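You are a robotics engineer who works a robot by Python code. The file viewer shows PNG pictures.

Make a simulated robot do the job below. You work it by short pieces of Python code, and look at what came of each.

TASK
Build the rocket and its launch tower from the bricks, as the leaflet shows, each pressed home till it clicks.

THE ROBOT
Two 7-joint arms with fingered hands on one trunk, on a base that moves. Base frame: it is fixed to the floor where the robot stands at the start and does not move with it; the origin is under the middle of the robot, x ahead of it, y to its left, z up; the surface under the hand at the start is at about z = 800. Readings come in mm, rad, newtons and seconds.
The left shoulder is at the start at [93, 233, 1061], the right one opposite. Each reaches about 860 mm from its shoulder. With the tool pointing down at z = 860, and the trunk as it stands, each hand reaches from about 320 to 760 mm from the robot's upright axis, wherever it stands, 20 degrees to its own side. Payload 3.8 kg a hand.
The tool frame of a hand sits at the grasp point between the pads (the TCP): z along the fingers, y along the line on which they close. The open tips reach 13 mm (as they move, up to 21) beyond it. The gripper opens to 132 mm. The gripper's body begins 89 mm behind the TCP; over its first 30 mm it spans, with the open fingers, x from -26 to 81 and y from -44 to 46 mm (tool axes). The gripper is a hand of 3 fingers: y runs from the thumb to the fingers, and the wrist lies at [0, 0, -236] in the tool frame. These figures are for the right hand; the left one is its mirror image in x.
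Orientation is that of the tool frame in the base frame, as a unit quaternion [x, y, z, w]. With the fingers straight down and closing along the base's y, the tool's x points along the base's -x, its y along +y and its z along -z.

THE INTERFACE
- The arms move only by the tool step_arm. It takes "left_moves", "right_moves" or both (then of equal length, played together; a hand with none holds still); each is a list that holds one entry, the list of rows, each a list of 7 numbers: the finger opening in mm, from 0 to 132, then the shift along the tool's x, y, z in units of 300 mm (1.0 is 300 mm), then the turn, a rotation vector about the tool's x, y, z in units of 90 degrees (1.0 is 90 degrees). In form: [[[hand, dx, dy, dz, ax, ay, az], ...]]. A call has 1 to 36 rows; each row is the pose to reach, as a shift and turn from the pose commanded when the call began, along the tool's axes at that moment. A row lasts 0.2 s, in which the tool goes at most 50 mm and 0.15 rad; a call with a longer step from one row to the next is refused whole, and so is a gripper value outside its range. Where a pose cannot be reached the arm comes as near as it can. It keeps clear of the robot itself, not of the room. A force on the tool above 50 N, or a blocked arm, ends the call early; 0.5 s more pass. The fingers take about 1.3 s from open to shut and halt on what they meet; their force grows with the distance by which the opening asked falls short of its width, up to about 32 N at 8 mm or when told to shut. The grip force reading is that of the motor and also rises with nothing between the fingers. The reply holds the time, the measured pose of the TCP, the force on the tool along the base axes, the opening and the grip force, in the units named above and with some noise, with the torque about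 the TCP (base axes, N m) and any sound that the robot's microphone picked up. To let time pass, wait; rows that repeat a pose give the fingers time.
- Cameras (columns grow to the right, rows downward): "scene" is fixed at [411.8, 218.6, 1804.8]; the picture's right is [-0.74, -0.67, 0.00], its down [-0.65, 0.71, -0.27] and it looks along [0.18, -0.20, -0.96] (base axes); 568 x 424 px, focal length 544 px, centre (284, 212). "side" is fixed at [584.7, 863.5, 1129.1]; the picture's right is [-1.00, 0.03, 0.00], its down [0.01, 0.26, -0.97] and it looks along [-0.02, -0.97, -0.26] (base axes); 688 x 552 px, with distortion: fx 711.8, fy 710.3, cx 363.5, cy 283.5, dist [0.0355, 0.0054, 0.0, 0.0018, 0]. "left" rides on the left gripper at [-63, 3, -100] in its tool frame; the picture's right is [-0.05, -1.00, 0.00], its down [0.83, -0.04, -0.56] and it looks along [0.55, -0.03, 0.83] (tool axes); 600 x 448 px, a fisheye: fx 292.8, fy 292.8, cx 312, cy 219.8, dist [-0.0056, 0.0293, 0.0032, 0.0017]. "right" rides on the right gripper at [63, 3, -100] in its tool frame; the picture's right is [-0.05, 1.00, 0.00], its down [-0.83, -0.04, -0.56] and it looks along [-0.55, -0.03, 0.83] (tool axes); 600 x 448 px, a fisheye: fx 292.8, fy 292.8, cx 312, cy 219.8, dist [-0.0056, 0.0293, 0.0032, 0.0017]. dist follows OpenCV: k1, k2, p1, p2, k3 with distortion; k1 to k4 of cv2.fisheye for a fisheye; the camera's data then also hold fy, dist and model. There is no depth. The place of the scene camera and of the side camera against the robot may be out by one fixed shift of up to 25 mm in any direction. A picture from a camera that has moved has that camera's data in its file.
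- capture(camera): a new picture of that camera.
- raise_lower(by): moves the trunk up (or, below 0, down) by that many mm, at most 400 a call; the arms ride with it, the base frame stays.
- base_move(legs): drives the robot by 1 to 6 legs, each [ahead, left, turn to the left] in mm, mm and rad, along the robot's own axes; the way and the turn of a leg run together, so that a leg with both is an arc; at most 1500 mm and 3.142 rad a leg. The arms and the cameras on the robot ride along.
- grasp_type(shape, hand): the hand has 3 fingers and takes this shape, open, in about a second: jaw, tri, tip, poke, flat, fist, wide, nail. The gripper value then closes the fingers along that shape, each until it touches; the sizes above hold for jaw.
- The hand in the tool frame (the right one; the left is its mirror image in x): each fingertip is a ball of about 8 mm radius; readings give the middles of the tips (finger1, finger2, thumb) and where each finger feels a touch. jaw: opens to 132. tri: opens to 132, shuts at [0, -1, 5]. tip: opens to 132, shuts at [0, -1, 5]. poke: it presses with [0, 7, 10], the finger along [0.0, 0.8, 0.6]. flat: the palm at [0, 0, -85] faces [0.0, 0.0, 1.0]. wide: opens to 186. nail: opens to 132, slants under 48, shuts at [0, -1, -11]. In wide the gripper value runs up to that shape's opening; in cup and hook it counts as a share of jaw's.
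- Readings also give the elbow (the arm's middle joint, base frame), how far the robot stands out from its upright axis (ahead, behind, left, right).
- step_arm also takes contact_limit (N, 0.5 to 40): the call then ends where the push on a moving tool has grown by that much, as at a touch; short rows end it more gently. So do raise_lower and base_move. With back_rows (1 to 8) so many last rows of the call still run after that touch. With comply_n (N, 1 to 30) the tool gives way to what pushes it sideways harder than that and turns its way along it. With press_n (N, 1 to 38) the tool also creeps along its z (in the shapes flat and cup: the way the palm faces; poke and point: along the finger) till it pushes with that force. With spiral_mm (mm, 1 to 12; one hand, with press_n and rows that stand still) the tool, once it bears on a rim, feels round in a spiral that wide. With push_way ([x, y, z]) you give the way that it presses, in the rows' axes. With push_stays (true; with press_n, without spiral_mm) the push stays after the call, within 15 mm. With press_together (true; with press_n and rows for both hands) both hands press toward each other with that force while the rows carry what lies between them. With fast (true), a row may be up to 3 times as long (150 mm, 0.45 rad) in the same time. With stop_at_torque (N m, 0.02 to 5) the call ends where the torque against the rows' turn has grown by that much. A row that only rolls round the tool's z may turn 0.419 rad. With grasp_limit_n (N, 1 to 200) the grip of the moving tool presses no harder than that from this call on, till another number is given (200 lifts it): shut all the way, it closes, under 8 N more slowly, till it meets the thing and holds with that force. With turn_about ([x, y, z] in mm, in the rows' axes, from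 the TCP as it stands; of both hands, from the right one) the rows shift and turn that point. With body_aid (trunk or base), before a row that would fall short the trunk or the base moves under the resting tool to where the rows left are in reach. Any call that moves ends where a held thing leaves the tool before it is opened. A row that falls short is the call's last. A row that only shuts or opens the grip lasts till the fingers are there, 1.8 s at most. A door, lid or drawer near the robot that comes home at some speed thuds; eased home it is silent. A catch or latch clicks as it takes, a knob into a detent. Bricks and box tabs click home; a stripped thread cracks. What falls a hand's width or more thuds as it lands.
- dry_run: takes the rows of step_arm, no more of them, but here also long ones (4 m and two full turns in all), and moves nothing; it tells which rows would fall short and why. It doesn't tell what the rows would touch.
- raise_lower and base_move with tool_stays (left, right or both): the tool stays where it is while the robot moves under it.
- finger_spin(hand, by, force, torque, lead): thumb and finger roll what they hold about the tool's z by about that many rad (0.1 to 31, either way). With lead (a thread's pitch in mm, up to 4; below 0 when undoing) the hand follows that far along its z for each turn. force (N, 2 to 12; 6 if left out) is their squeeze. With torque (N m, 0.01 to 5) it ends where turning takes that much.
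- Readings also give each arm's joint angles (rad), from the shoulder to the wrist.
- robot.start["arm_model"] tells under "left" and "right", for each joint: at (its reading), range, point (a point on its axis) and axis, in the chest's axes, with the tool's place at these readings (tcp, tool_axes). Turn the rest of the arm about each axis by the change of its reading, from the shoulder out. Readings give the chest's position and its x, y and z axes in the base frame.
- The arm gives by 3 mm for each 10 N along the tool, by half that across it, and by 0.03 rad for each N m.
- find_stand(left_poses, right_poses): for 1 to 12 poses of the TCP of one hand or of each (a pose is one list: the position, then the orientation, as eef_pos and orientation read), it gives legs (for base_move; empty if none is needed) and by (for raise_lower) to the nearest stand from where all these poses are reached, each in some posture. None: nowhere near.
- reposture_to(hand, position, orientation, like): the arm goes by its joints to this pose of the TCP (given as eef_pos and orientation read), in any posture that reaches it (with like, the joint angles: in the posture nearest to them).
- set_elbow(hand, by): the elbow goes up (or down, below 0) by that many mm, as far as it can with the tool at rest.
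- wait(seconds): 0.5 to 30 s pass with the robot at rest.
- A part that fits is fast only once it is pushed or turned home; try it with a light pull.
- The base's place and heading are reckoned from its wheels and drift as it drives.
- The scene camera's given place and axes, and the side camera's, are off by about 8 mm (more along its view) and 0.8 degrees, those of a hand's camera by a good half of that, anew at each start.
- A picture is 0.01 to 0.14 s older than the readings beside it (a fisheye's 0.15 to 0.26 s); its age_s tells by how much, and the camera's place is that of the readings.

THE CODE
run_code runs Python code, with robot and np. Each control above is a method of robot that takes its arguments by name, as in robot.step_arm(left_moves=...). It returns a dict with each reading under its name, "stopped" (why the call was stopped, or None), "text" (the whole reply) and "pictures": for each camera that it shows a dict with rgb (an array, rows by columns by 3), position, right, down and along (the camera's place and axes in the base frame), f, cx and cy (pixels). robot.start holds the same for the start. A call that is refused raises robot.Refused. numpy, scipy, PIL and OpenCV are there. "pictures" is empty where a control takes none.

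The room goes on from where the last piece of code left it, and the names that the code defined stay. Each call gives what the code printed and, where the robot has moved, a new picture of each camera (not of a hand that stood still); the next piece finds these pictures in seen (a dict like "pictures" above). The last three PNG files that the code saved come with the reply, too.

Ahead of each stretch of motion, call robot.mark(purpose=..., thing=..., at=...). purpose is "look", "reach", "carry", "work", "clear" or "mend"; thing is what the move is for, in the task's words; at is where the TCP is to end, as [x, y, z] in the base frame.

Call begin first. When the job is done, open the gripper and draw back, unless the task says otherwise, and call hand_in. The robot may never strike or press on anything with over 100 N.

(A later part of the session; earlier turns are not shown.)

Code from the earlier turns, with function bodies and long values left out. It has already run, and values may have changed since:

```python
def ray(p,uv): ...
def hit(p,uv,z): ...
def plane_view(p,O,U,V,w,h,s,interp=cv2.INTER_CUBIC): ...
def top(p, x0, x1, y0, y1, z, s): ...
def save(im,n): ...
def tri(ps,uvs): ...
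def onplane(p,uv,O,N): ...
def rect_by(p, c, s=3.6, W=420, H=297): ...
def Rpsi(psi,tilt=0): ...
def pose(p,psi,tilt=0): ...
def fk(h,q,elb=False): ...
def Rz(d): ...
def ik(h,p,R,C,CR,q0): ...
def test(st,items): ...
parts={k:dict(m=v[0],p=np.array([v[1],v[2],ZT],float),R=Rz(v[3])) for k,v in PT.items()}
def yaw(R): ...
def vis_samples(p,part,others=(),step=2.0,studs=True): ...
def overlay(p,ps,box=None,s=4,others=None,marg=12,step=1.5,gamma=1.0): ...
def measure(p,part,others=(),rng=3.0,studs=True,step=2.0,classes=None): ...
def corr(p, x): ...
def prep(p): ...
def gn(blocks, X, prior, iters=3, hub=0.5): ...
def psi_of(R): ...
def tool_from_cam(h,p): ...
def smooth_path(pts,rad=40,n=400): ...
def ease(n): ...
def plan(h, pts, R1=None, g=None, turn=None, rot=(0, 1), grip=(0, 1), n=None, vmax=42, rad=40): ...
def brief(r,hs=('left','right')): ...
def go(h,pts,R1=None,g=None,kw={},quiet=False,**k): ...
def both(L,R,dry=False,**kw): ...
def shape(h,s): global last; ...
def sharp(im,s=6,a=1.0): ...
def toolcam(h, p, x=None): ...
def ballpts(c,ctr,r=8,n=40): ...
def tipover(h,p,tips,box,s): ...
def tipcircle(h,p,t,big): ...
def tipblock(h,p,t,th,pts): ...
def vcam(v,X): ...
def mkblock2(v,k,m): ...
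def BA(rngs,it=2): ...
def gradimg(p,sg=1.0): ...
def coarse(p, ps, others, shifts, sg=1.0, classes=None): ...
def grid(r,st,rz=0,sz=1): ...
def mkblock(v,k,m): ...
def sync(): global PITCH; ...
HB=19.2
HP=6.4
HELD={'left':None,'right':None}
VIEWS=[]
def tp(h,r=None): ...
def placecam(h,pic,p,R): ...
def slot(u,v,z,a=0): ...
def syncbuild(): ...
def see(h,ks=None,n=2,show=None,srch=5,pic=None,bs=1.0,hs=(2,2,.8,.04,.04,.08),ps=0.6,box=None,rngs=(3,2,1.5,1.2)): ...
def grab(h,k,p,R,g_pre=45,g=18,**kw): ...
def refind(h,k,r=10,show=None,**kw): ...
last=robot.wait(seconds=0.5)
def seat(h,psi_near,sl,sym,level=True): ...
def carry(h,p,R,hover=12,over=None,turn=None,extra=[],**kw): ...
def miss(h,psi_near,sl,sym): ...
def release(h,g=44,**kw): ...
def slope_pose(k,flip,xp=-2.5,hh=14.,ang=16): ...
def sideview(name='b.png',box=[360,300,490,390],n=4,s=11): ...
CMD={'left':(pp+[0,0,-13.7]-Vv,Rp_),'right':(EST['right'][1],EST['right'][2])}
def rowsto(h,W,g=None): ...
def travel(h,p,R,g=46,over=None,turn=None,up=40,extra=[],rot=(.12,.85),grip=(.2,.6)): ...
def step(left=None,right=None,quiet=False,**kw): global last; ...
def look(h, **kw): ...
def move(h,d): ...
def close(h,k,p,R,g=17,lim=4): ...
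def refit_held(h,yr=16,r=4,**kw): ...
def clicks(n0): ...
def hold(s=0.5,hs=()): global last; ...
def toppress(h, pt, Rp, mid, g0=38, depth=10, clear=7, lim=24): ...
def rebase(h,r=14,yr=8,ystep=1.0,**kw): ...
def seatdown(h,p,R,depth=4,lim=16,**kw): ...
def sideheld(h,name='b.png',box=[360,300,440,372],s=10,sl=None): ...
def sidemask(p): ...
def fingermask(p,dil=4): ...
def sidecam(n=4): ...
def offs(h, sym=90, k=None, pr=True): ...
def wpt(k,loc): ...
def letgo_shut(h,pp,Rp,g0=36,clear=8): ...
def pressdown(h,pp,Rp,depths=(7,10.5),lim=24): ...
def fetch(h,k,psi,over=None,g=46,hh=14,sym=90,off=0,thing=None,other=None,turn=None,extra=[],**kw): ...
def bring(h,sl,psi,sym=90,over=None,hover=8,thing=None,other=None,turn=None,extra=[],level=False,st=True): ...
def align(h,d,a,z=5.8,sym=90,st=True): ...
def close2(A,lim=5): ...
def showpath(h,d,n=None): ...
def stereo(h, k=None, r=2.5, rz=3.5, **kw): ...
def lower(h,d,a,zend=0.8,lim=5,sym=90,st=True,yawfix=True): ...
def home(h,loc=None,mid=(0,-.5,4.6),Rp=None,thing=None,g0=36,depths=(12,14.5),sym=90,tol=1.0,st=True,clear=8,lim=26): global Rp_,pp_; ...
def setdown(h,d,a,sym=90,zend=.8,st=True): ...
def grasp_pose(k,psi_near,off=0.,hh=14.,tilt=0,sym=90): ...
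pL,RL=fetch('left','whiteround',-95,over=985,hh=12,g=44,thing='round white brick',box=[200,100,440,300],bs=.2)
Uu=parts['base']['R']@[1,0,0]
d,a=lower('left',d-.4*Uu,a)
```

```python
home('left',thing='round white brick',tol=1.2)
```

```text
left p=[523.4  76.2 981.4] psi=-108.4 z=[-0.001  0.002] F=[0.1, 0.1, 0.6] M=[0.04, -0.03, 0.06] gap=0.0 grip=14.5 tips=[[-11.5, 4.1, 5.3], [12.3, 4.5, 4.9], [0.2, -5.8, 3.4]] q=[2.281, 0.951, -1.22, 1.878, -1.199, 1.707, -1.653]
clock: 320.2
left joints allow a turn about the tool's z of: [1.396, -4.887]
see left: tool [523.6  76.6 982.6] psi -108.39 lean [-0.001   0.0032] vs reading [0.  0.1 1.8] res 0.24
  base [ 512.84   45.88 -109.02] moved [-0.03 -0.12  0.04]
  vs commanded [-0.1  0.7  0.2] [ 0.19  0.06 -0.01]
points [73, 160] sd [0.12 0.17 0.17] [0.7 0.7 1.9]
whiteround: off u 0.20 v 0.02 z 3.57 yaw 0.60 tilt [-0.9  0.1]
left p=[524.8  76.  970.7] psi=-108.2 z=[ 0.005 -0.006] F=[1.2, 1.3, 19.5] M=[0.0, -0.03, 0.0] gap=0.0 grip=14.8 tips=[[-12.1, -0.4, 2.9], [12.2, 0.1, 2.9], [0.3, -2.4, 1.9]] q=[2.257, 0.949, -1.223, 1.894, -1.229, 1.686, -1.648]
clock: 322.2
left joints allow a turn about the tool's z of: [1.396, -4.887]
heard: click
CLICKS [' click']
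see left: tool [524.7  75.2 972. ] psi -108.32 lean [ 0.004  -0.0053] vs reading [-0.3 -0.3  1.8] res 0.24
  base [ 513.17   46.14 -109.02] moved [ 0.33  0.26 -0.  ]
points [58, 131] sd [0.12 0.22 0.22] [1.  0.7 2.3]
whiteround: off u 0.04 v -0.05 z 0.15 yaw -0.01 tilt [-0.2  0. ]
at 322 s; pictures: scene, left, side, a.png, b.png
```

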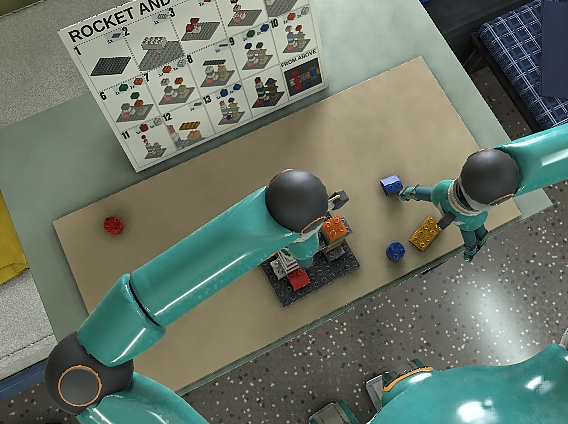

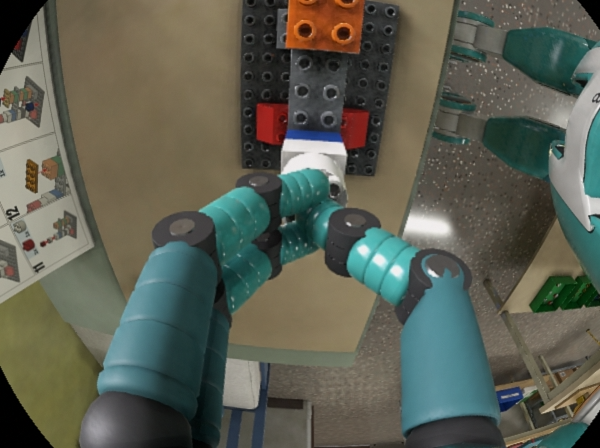

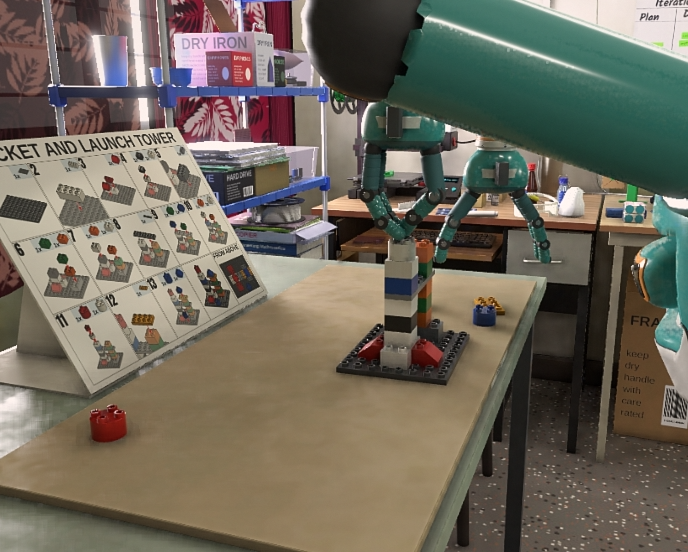

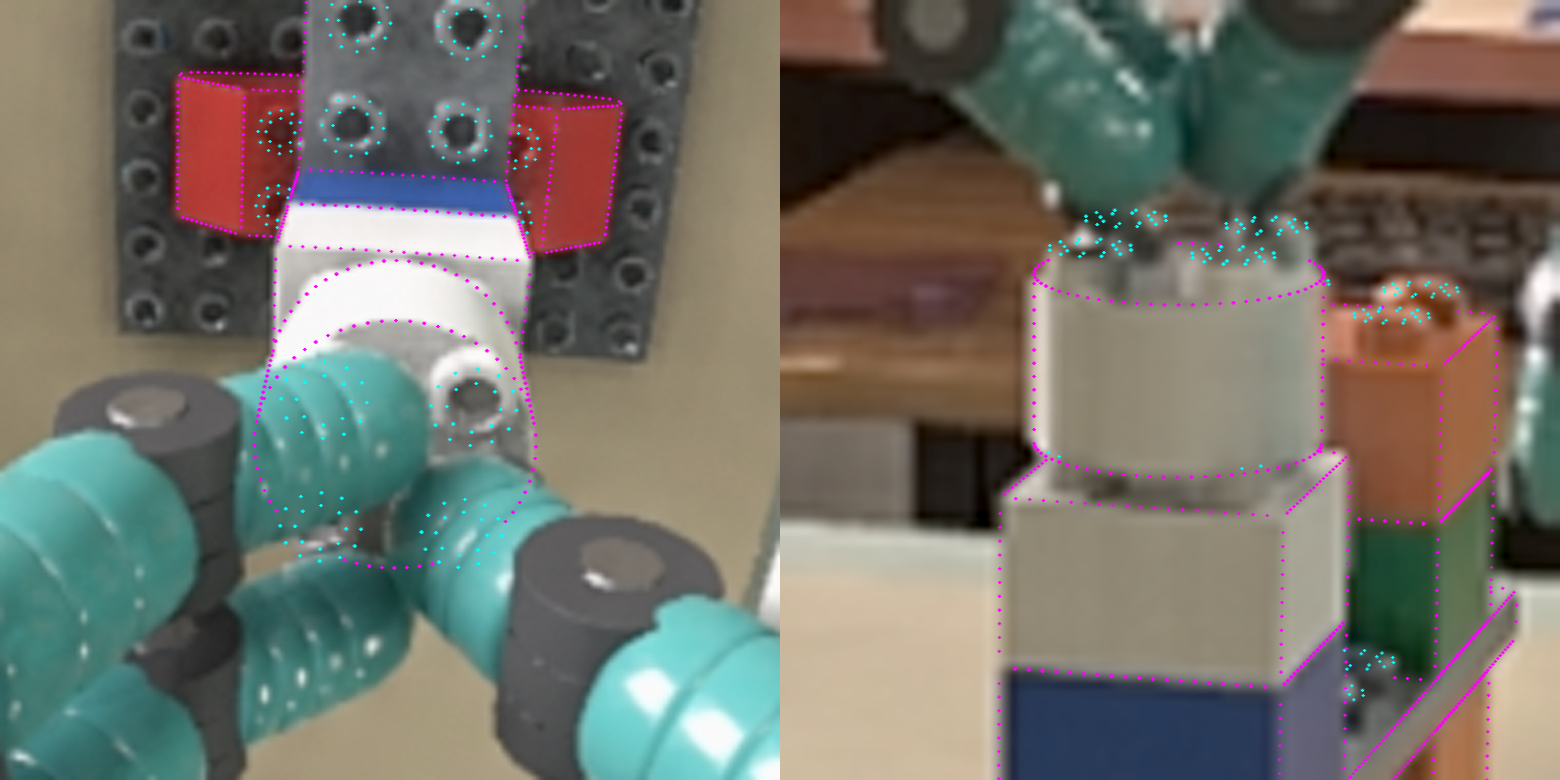

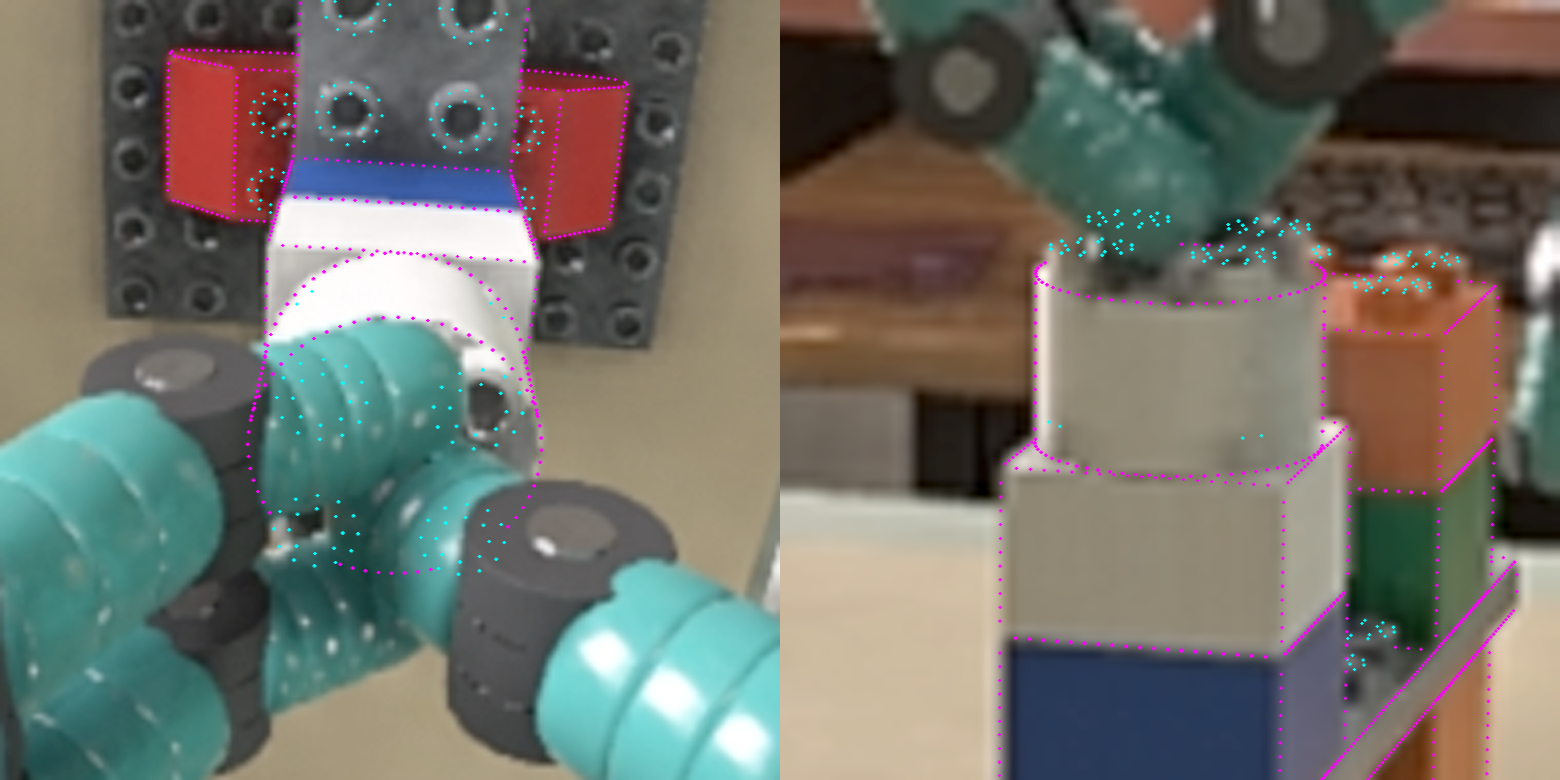

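```python
p,R=grasp_pose('redround',-60,hh=12)
t=robot.dry_run(left_moves=[plan('left',**travel('left',p,R,g=44,over=1003))])['text']; print(t)
if 'every row' in t: pL,RL=fetch('left','redround',-60,over=1003,hh=12,g=44,thing='round red brick',box=[200,100,440,300],bs=.2,ps=1.5)
```

```text
every row is in reach
left fingertips at the last pose, as now bent (base frame): [[817.0, 234.0, 823.0], [802.0, 253.0, 823.0], [808.0, 241.0, 824.0]]
left p=[809.5 244.1 825.5] psi=-50.8 z=[-0.002 -0.008] F=[0.2, 0.5, 0.4] M=[-0.01, 0.01, 0.01] gap=44.0 grip=0.0 tips=[[-12.1, 30.4, 5.6], [11.1, 29.9, 4.7], [-0.7, -30.5, 3.6]] q=[1.951, 1.093, -1.403, 1.098, -1.435, 1.501, -1.689]
clock: 325.7
left joints allow a turn about the tool's z of: [1.222, -4.712]
see left: tool [809.9 243.4 827.9] psi -50.77 lean [-0.0013 -0.0064] vs reading [0.2 0.1 2.4] res 0.33
  vs commanded [ 1.  -1.6  0.4] [-0.37  0.07 -0.18]
grasp correction [-1.5  1.3 -0.4] 0.5
at 326 s; pictures: scene, left, side, a.png
```

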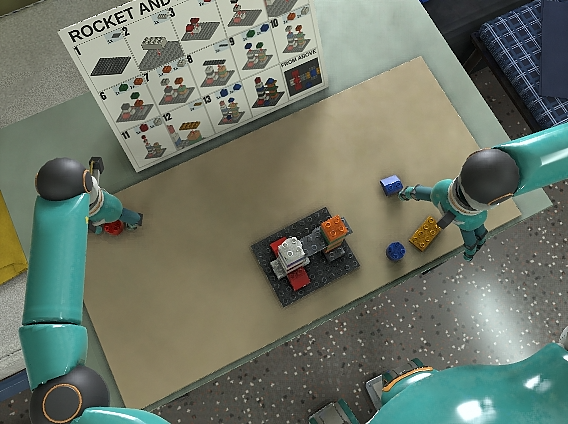

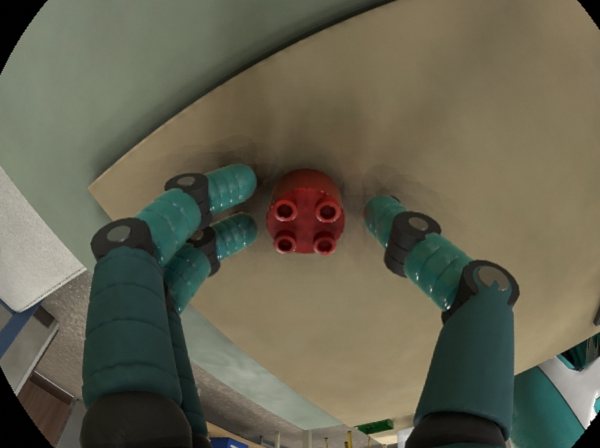

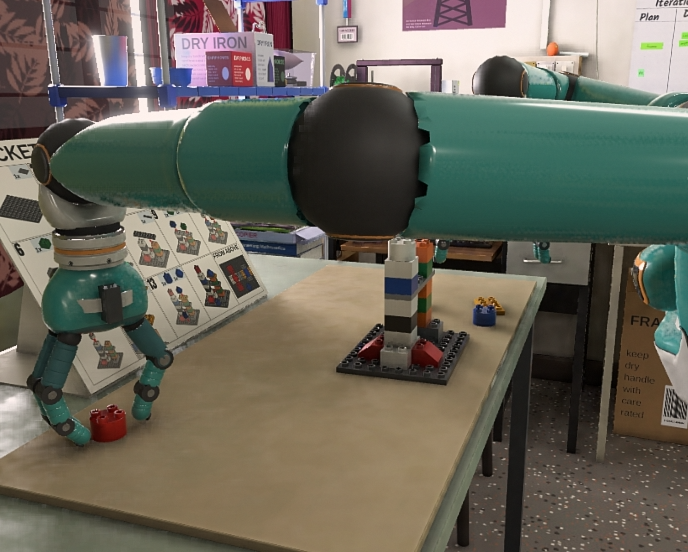

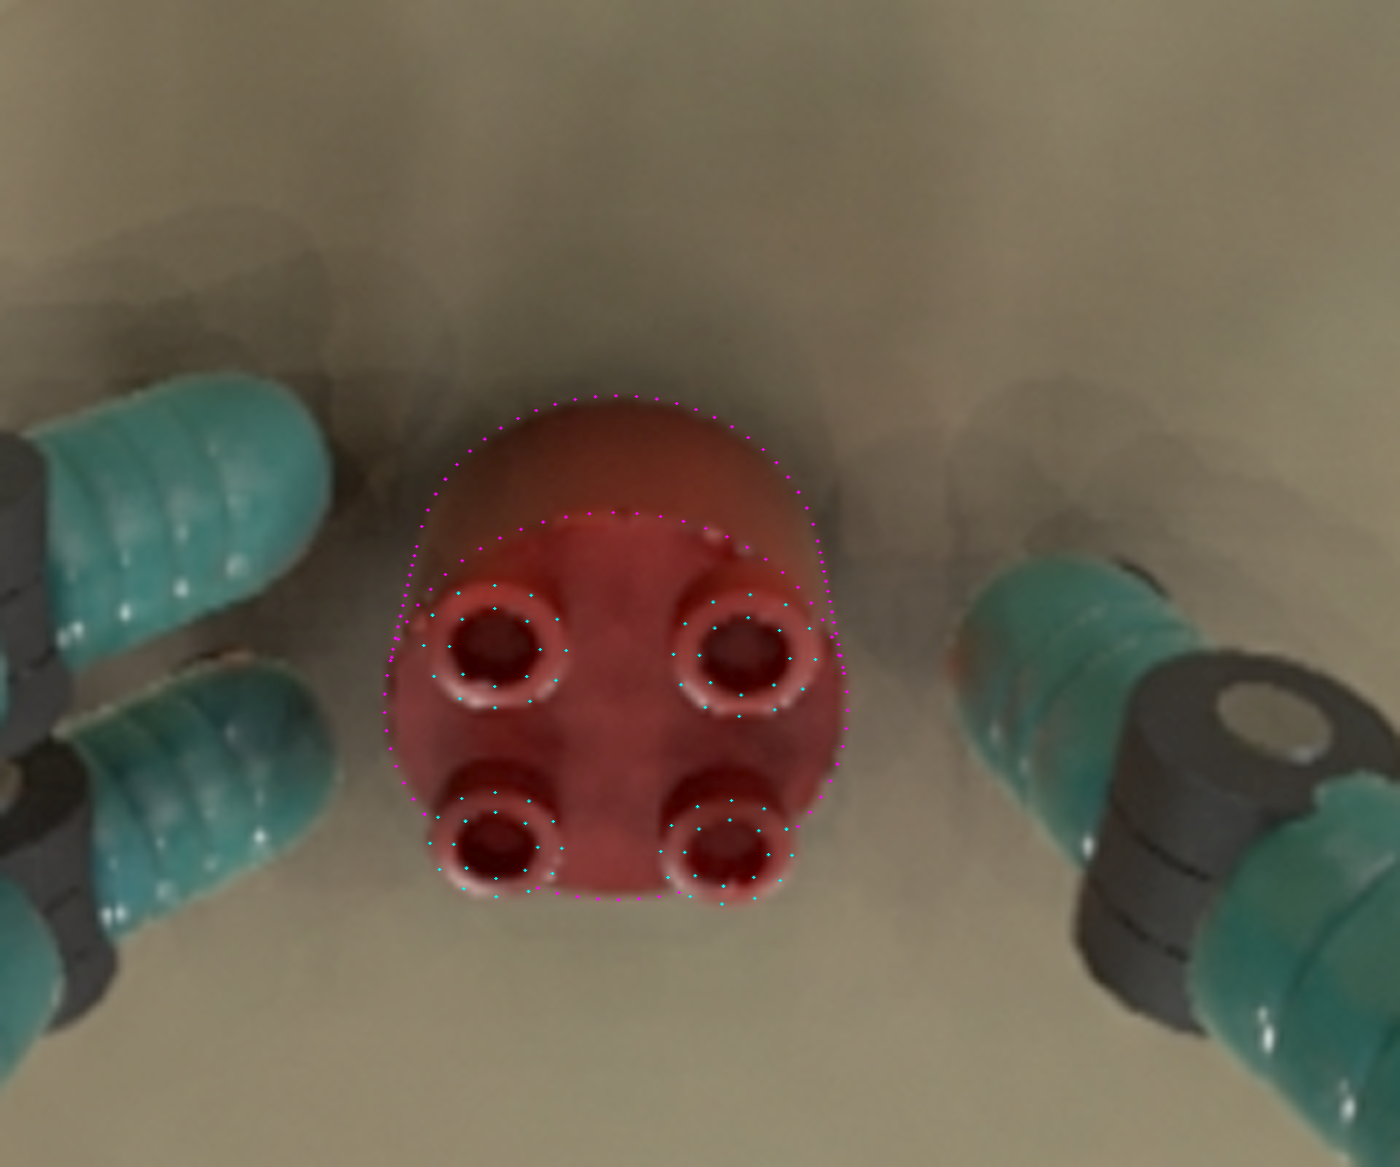

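```python
close('left','redround',pL,RL,g=12,lim=5); hold(.5)
see('left',bs=.2,hs=(2,2,.8,.04,.04,.15),show='b.png',box=[200,100,440,300])
assert np.linalg.norm(HELD['left'][1][:2])<3 and last['left_finger_gap']>21
d,a=bring('left',slot(3,4,7*HB+HP),-109,over=1012,hover=9,thing='round red brick',level=True)
```

```text
left p=[808.7 244.  826.8] psi=-50.3 z=[ 0.005 -0.003] F=[-0.3, 0.8, 0.6] M=[-0.01, 0.01, 0.0] gap=24.5 grip=5.2 tips=[[-12.2, 20.1, 6.2], [12.1, 20.7, 4.8], [0.4, -21.4, 3.8]] q=[1.951, 1.101, -1.405, 1.117, -1.442, 1.497, -1.669]
clock: 327.5
left_touch: [[-9.6, 14.8, 4.8], [8.1, 14.3, 4.9], [0.3, -14.8, 3.4]]
left joints allow a turn about the tool's z of: [1.222, -4.712]
see left: tool [808.5 244.  826.3] psi -50.32 lean [ 0.0055 -0.0011] vs reading [0. 0. 0.] res 0.27
  held redround at [ 0.17  1.06 17.34] change [-0.07 -0.25  0.32] [ 0.89  1.11 -0.11] sd [0.33 0.13 0.48] [0.76 0.75 0.76] up-in-world [ 0.019 -0.004]
left p=[521.5  74.8 981. ] psi=-109.0 z=[ 0.002 -0.003] F=[-0.1, 0.3, 0.2] M=[0.0, 0.01, 0.05] gap=23.8 grip=5.3 tips=[[-12.5, 19.8, 5.6], [12.1, 20.9, 5.3], [0.4, -21.4, 3.8]] q=[2.304, 0.955, -1.229, 1.881, -1.19, 1.698, -1.656]
clock: 331.5
left_touch: [[-6.9, 14.3, 5.7], [8.3, 15.1, 4.5], [0.0, -13.4, 4.4]]
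left joints allow a turn about the tool's z of: [1.396, -4.887]
see left: tool [522.1  75.5 982.8] psi -108.88 lean [ 0.0015 -0.0026] vs reading [0.2 0.2 2.1] res 0.25
  base [ 512.93   45.98 -109.01] moved [-0.24 -0.16  0.  ]
  held redround at [-0.82  1.51 17.49] change [-0.8   0.55  0.14] [ 0.47 -0.81  0.33] sd [0.39 0.18 0.65] [0.91 0.94 1.13] up-in-world [ 0.019 -0.01 ]
  vs commanded [-0.4 -1.  -1.2] [-0.15 -0.08  0.24]
  stereo: in hand [-1.85  1.86 15.95] points [80, 117] sd [0.13 0.19 0.18] [0.7 0.6 1.1]
redround: off u 2.87 v 0.93 z 9.16 yaw -0.92 tilt [-0.3  0.7]
at 332 s; pictures: scene, left, side, b.png, a.png
```

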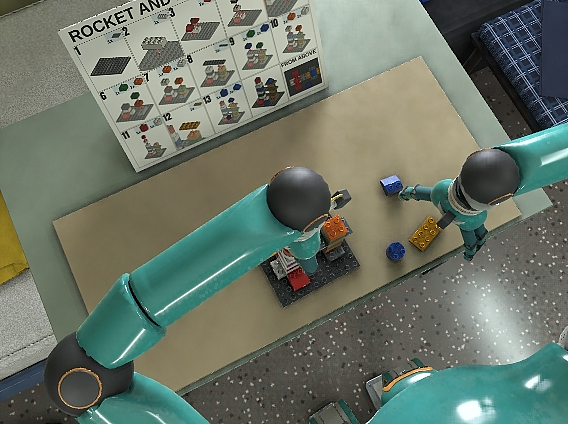

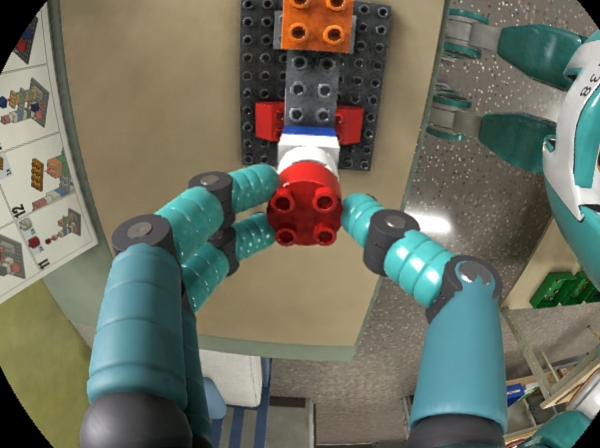

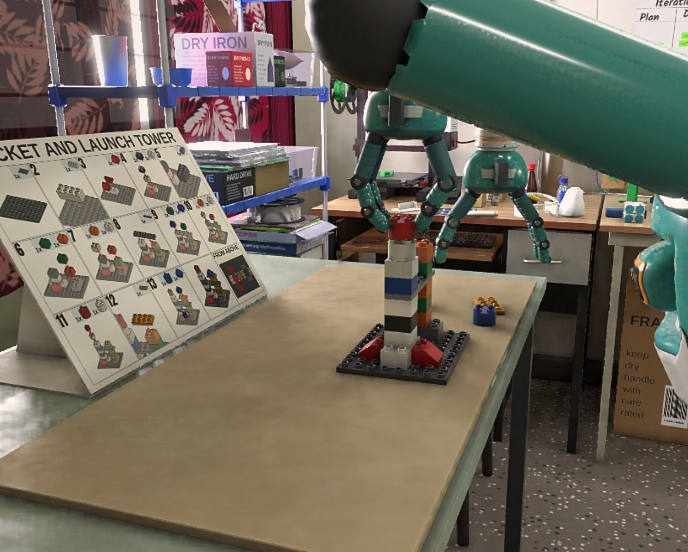

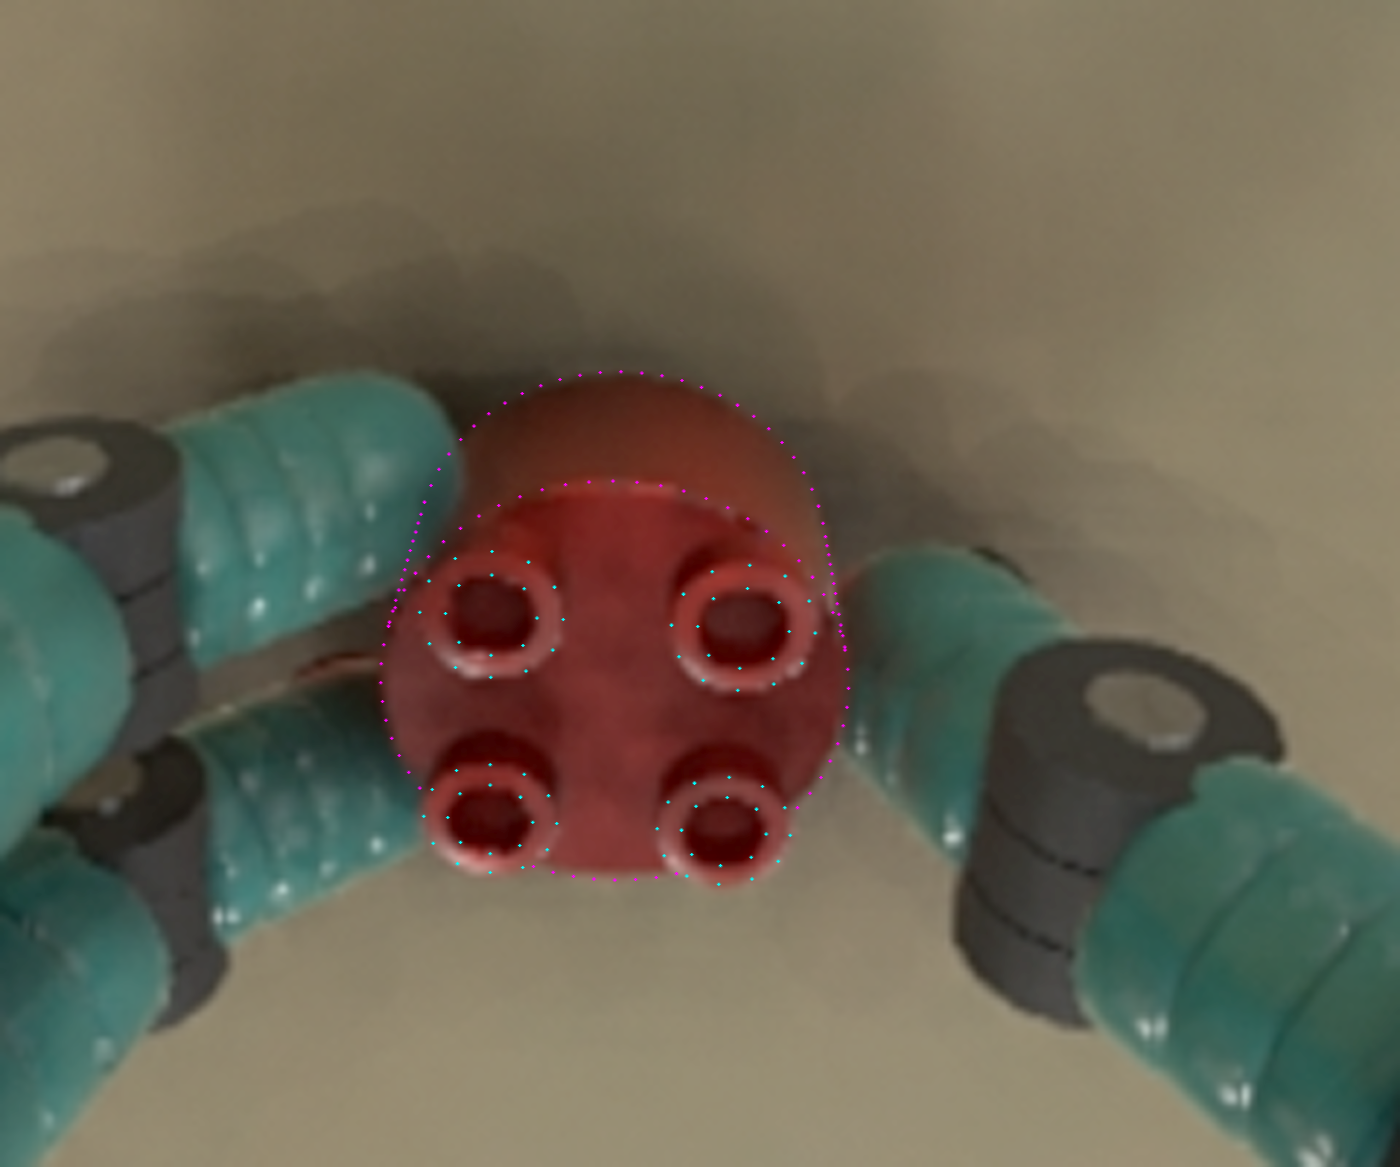

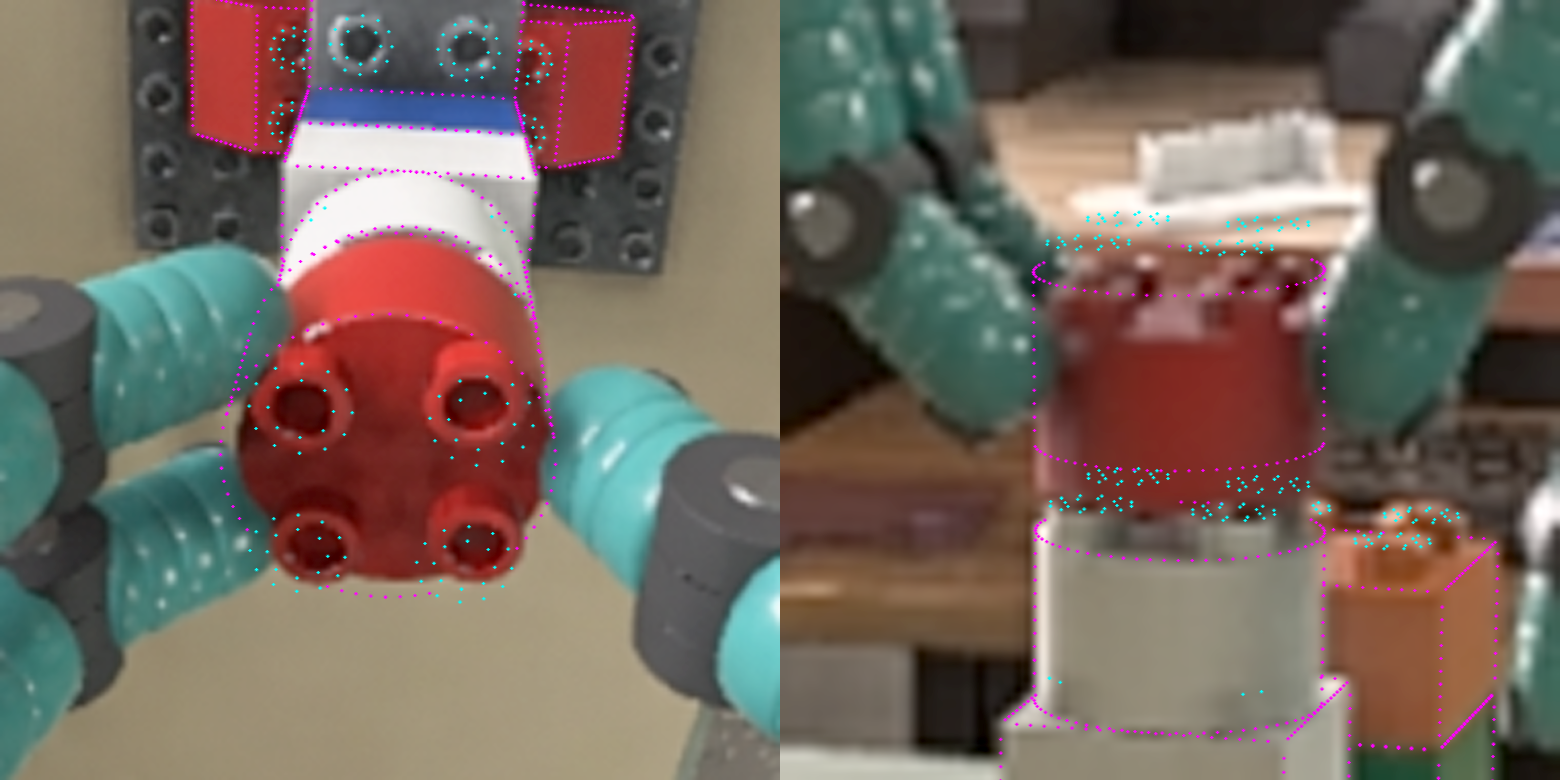

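```python
def wide(h,k=None,dz=0,yr=10,ys=1.5,r=3,rz=2.5):
    v=VIEWS[-1]; k=k or HELD[h][0]; q=parts[k]; cams=[v['cam'],sidecam()]; oth=[o for o in parts.values() if np.linalg.norm((o['p']-q['p'])[:2])<150]
    p0=q['p']+[0,0,dz]; R0=q['R'].copy(); G=grid(r,.5,rz,.5); res=[]
    for a in np.arange(-yr,yr+.1,ys):
        q['p']=p0.copy(); q['R']=Rz(a)@R0; tot=0
        for c in cams:
            sc,n=coarse(c,[q],oth,G,full=True); tot=tot+sc*min(n,120)/120
        res.append((float(tot.max()),a,G[np.argmax(tot)]))
    print([(round(s,1),a) for s,a,_ in res]); s,a,g=max(res,key=lambda t:t[0]); print('best',a,g)
    q['p']=p0+g; q['R']=Rz(a)@R0
Uu=parts['base']['R']@[1,0,0]
parts['redround']['p']=parts['redround']['p']-2*Uu
wide('left',dz=-4.5)
for i in range(2): stereo('left',r=.8,rz=.8,sg=(2,2,2,.06,.06,.12))
d,a=offs('left')
```

```text
[(3.4, np.float64(-10.0)), (3.4, np.float64(-8.5)), (3.5, np.float64(-7.0)), (3.6, np.float64(-5.5)), (3.6, np.float64(-4.0)), (3.7, np.float64(-2.5)), (3.7, np.float64(-1.0)), (3.8, np.float64(0.5)), (3.8, np.float64(2.0)), (3.9, np.float64(3.5)), (3.9, np.float64(5.0)), (4.0, np.float64(6.5)), (3.8, np.float64(8.0)), (3.7, np.float64(9.5))]
best 6.5 [-0.5  0.  -0.5]
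  stereo: in hand [ 0.51  1.02 20.93] points [115, 148] sd [0.11 0.17 0.16] [0.7 0.6 0.8]
  stereo: in hand [ 0.63  0.96 20.93] points [113, 147] sd [0.11 0.17 0.16] [0.7 0.6 0.8]
redround: off u 0.41 v 0.02 z 4.18 yaw 5.41 tilt [0.8 1.5]
at 332 s; pictures: a.png
```

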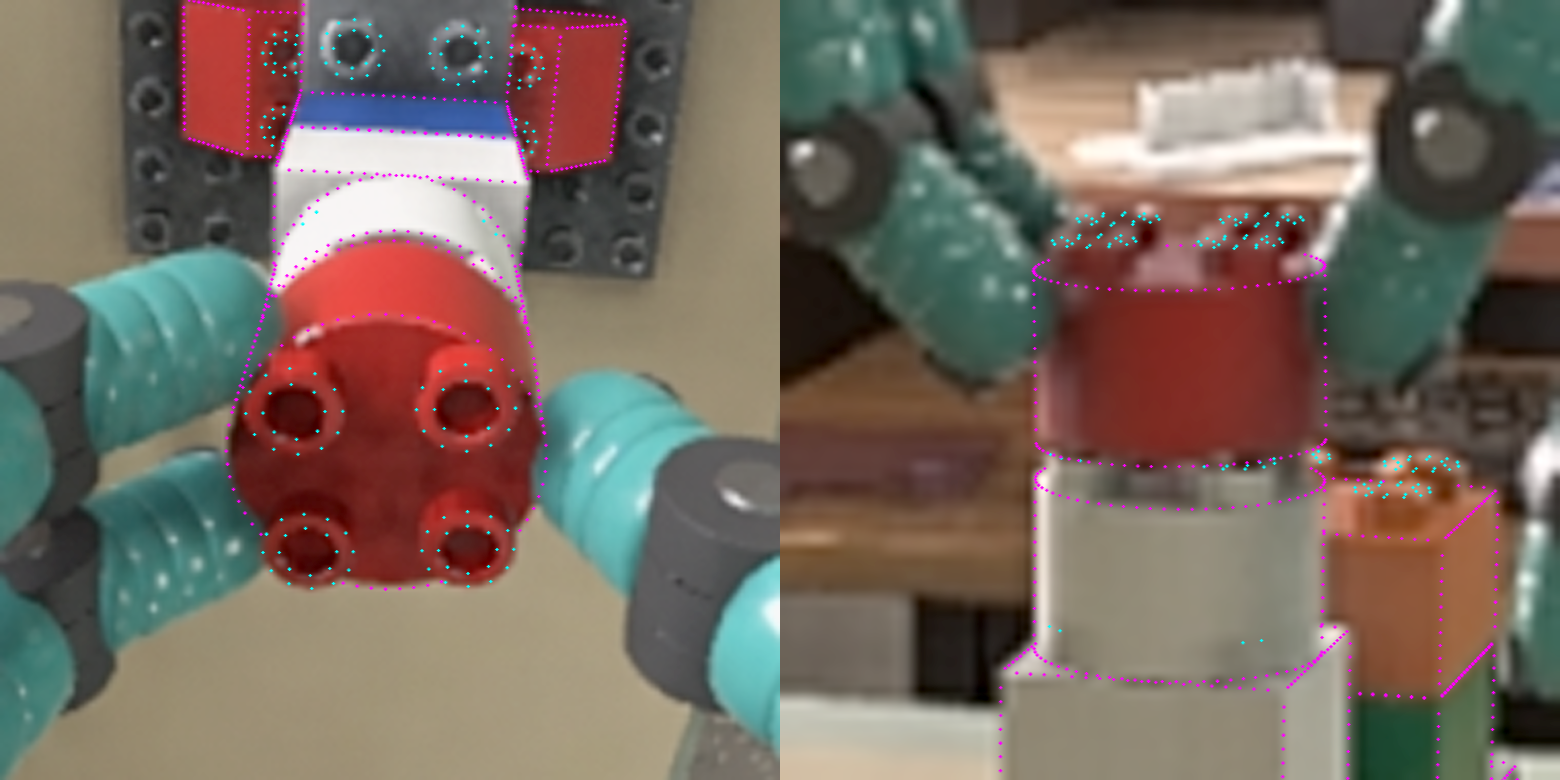

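```python
p0,R0=CMD['left']; R=Rz(-a)@R0; ph=HELD['left'][1]; ps=p0+R0@ph-d*[.8,.8,1]-R@ph
step(left=rowsto('left',[(p0+[0,0,1.6],R0),(ps+[0,0,5.8],R),(ps+[0,0,5.8],R)]),quiet=True)
hold(.5,hs=['left']); look('left'); stereo('left',r=1.5,rz=2); d,a=offs('left')
```

```text
left p=[521.9  75.9 983.3] psi=-114.5 z=[ 0.002 -0.003] F=[0.4, 0.2, -0.3] M=[0.01, -0.01, 0.0] gap=23.8 grip=4.9 tips=[[-11.7, 20.4, 6.0], [12.0, 20.7, 5.2], [0.4, -21.4, 3.8]] q=[2.293, 0.951, -1.213, 1.878, -1.194, 1.712, -1.752]
clock: 333.5
left_mean force: [0.0, 0.03, 0.0]
left_touch: [[-7.4, 15.5, 5.0], [8.0, 14.6, 4.5], [0.2, -13.2, 4.2]]
right_mean force: [-0.13, 0.27, 0.05]
see left: tool [522.3  75.3 984.2] psi -114.49 lean [ 0.0013 -0.0015] vs reading [-0.1  0.4  1.3] res 0.19
  base [ 513.06   45.56 -108.98] moved [ 0.13 -0.41  0.03]
  held redround at [ 0.77  1.05 21.23] change [0.2  0.02 0.3 ] [-0.25 -0.22  0.18] sd [0.32 0.12 0.52] [0.72 0.72 0.79] up-in-world [ 0.016 -0.02 ]
  vs commanded [ 0.2 -0.6 -0.3] [ 0.07 -0.01 -0.2 ]
  stereo: in hand [ 0.54  1.13 20.91] points [112, 136] sd [0.11 0.16 0.17] [0.6 0.5 0.8]
redround: off u 0.33 v 0.26 z 5.56 yaw -0.39 tilt [0.7 1. ]
at 333 s; pictures: scene, left, side, a.png
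```

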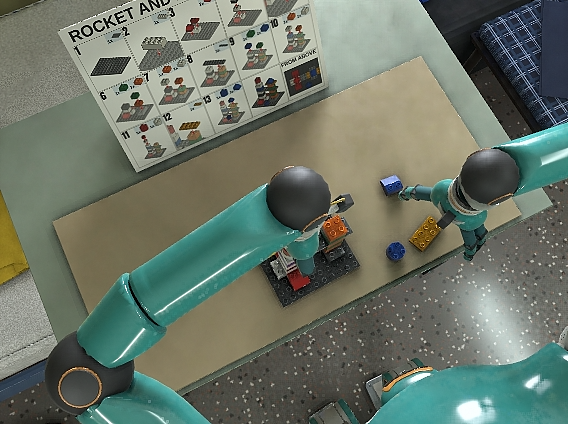

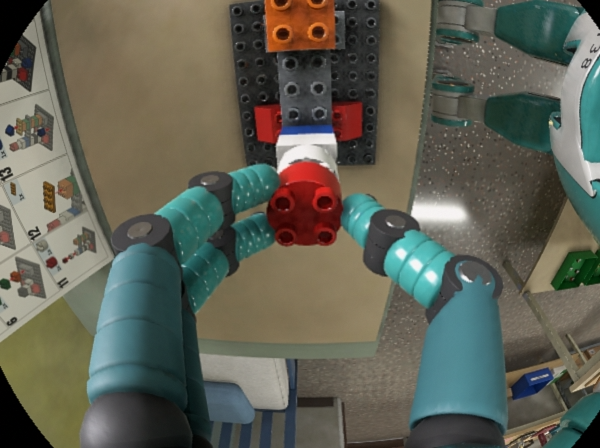

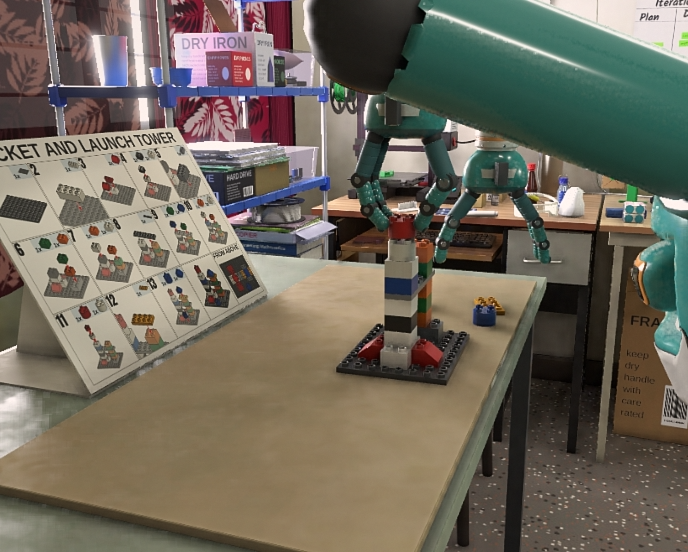

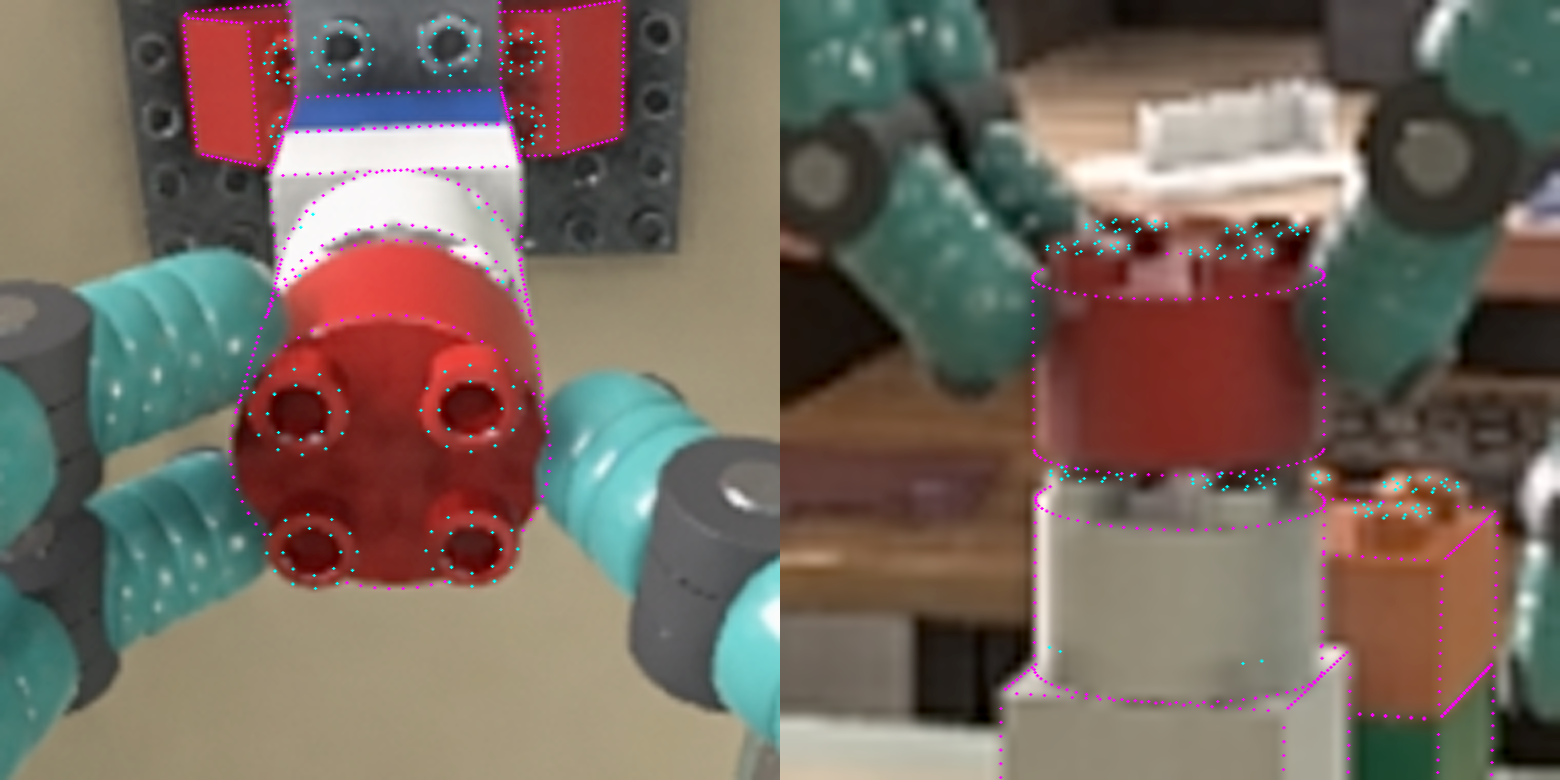

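```python
d,a=lower('left',d*[.7,.7,1],a)
if np.linalg.norm(d[:2])<.8 and abs(a)<1.8: home('left',thing='round red brick',tol=1.2,Rp=Rpsi(yaw(parts['base']['R'])))
```

```text
left p=[520.9  77.3 979.3] psi=-114.5 z=[ 0.003 -0.005] F=[0.1, -0.4, 1.9] M=[0.01, 0.01, -0.01] gap=23.8 grip=5.1 tips=[[-11.7, 20.4, 6.0], [12.0, 20.7, 5.2], [0.4, -21.4, 3.8]] q=[2.286, 0.953, -1.213, 1.888, -1.199, 1.705, -1.749]
clock: 335.5
left_mean force: [-0.56, -0.21, 2.87]
left_touch: [[-8.1, 14.3, 5.0], [8.2, 14.8, 5.3], [0.1, -14.3, 3.9]]
right_mean force: [-0.08, -0.01, 0.05]
see left: tool [521.7  76.  980.8] psi -114.44 lean [ 0.0026 -0.0033] vs reading [ 0.7 -0.2  2.5] res 0.22
  base [ 512.37   45.77 -108.88] moved [-0.7  0.2  0.1]
  held redround at [ 0.86  0.82 20.95] change [ 0.31 -0.35  0.05] [-0.18  0.02 -0.42] sd [0.33 0.13 0.53] [0.78 0.75 0.85] up-in-world [ 0.009 -0.015]
  stereo: in hand [ 0.54  1.03 20.22] points [115, 137] sd [0.11 0.16 0.16] [0.6 0.6 0.8]
redround: off u -0.19 v 0.14 z 2.89 yaw -0.11 tilt [1.  0.2]
left p=[ 522.7   76.8 1000.8] psi=-109.0 z=[-0.002 -0.001] F=[0.3, -0.4, 0.0] M=[-0.02, 0.02, -0.02] gap=0.1 grip=14.9 tips=[[-12.3, 2.2, 3.8], [12.3, 3.0, 3.8], [0.1, -2.8, 3.1]] q=[2.325, 0.953, -1.203, 1.848, -1.161, 1.74, -1.67]
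clock: 339.4
left joints allow a turn about the tool's z of: [1.396, -4.887]
see left: tool [ 522.1   76.5 1001.9] psi -109.00 lean [-0.0013  0.0003] vs reading [0.1 0.2 1.1] res 0.21
  base [ 512.25   45.53 -108.83] moved [-0.11 -0.23  0.05]
  vs commanded [-1.   0.8  0.3] [ 0.02  0.08 -0.11]
points [63, 178] sd [0.13 0.22 0.16] [0.7 0.6 1.9]
redround: off u -0.58 v 0.03 z 2.95 yaw 0.73 tilt [0.8 0.2]
left p=[524.1  75.2 989. ] psi=-109.1 z=[ 0.004 -0.009] F=[0.6, 2.6, 18.6] M=[0.03, -0.06, -0.01] gap=0.1 grip=14.7 tips=[[-12.2, 0.9, 3.5], [12.3, 1.0, 3.0], [-0.6, -2.0, 2.7]] q=[2.3, 0.951, -1.206, 1.864, -1.19, 1.719, -1.665]
clock: 341.5
left joints allow a turn about the tool's z of: [1.396, -4.887]
heard: click
CLICKS [' click']
see left: tool [523.8  74.7 990.9] psi -109.00 lean [ 0.0048 -0.0072] vs reading [-0.1 -0.2  1.8] res 0.21
  base [ 512.37   45.74 -108.94] moved [ 0.12  0.21 -0.11]
points [44, 135] sd [0.12 0.31 0.2 ] [1.  0.7 2.5]
redround: off u -0.62 v 0.13 z -0.29 yaw 0.03 tilt [ 1.3 -0.5]
at 342 s; pictures: scene, left, side, a.png, b.png
```

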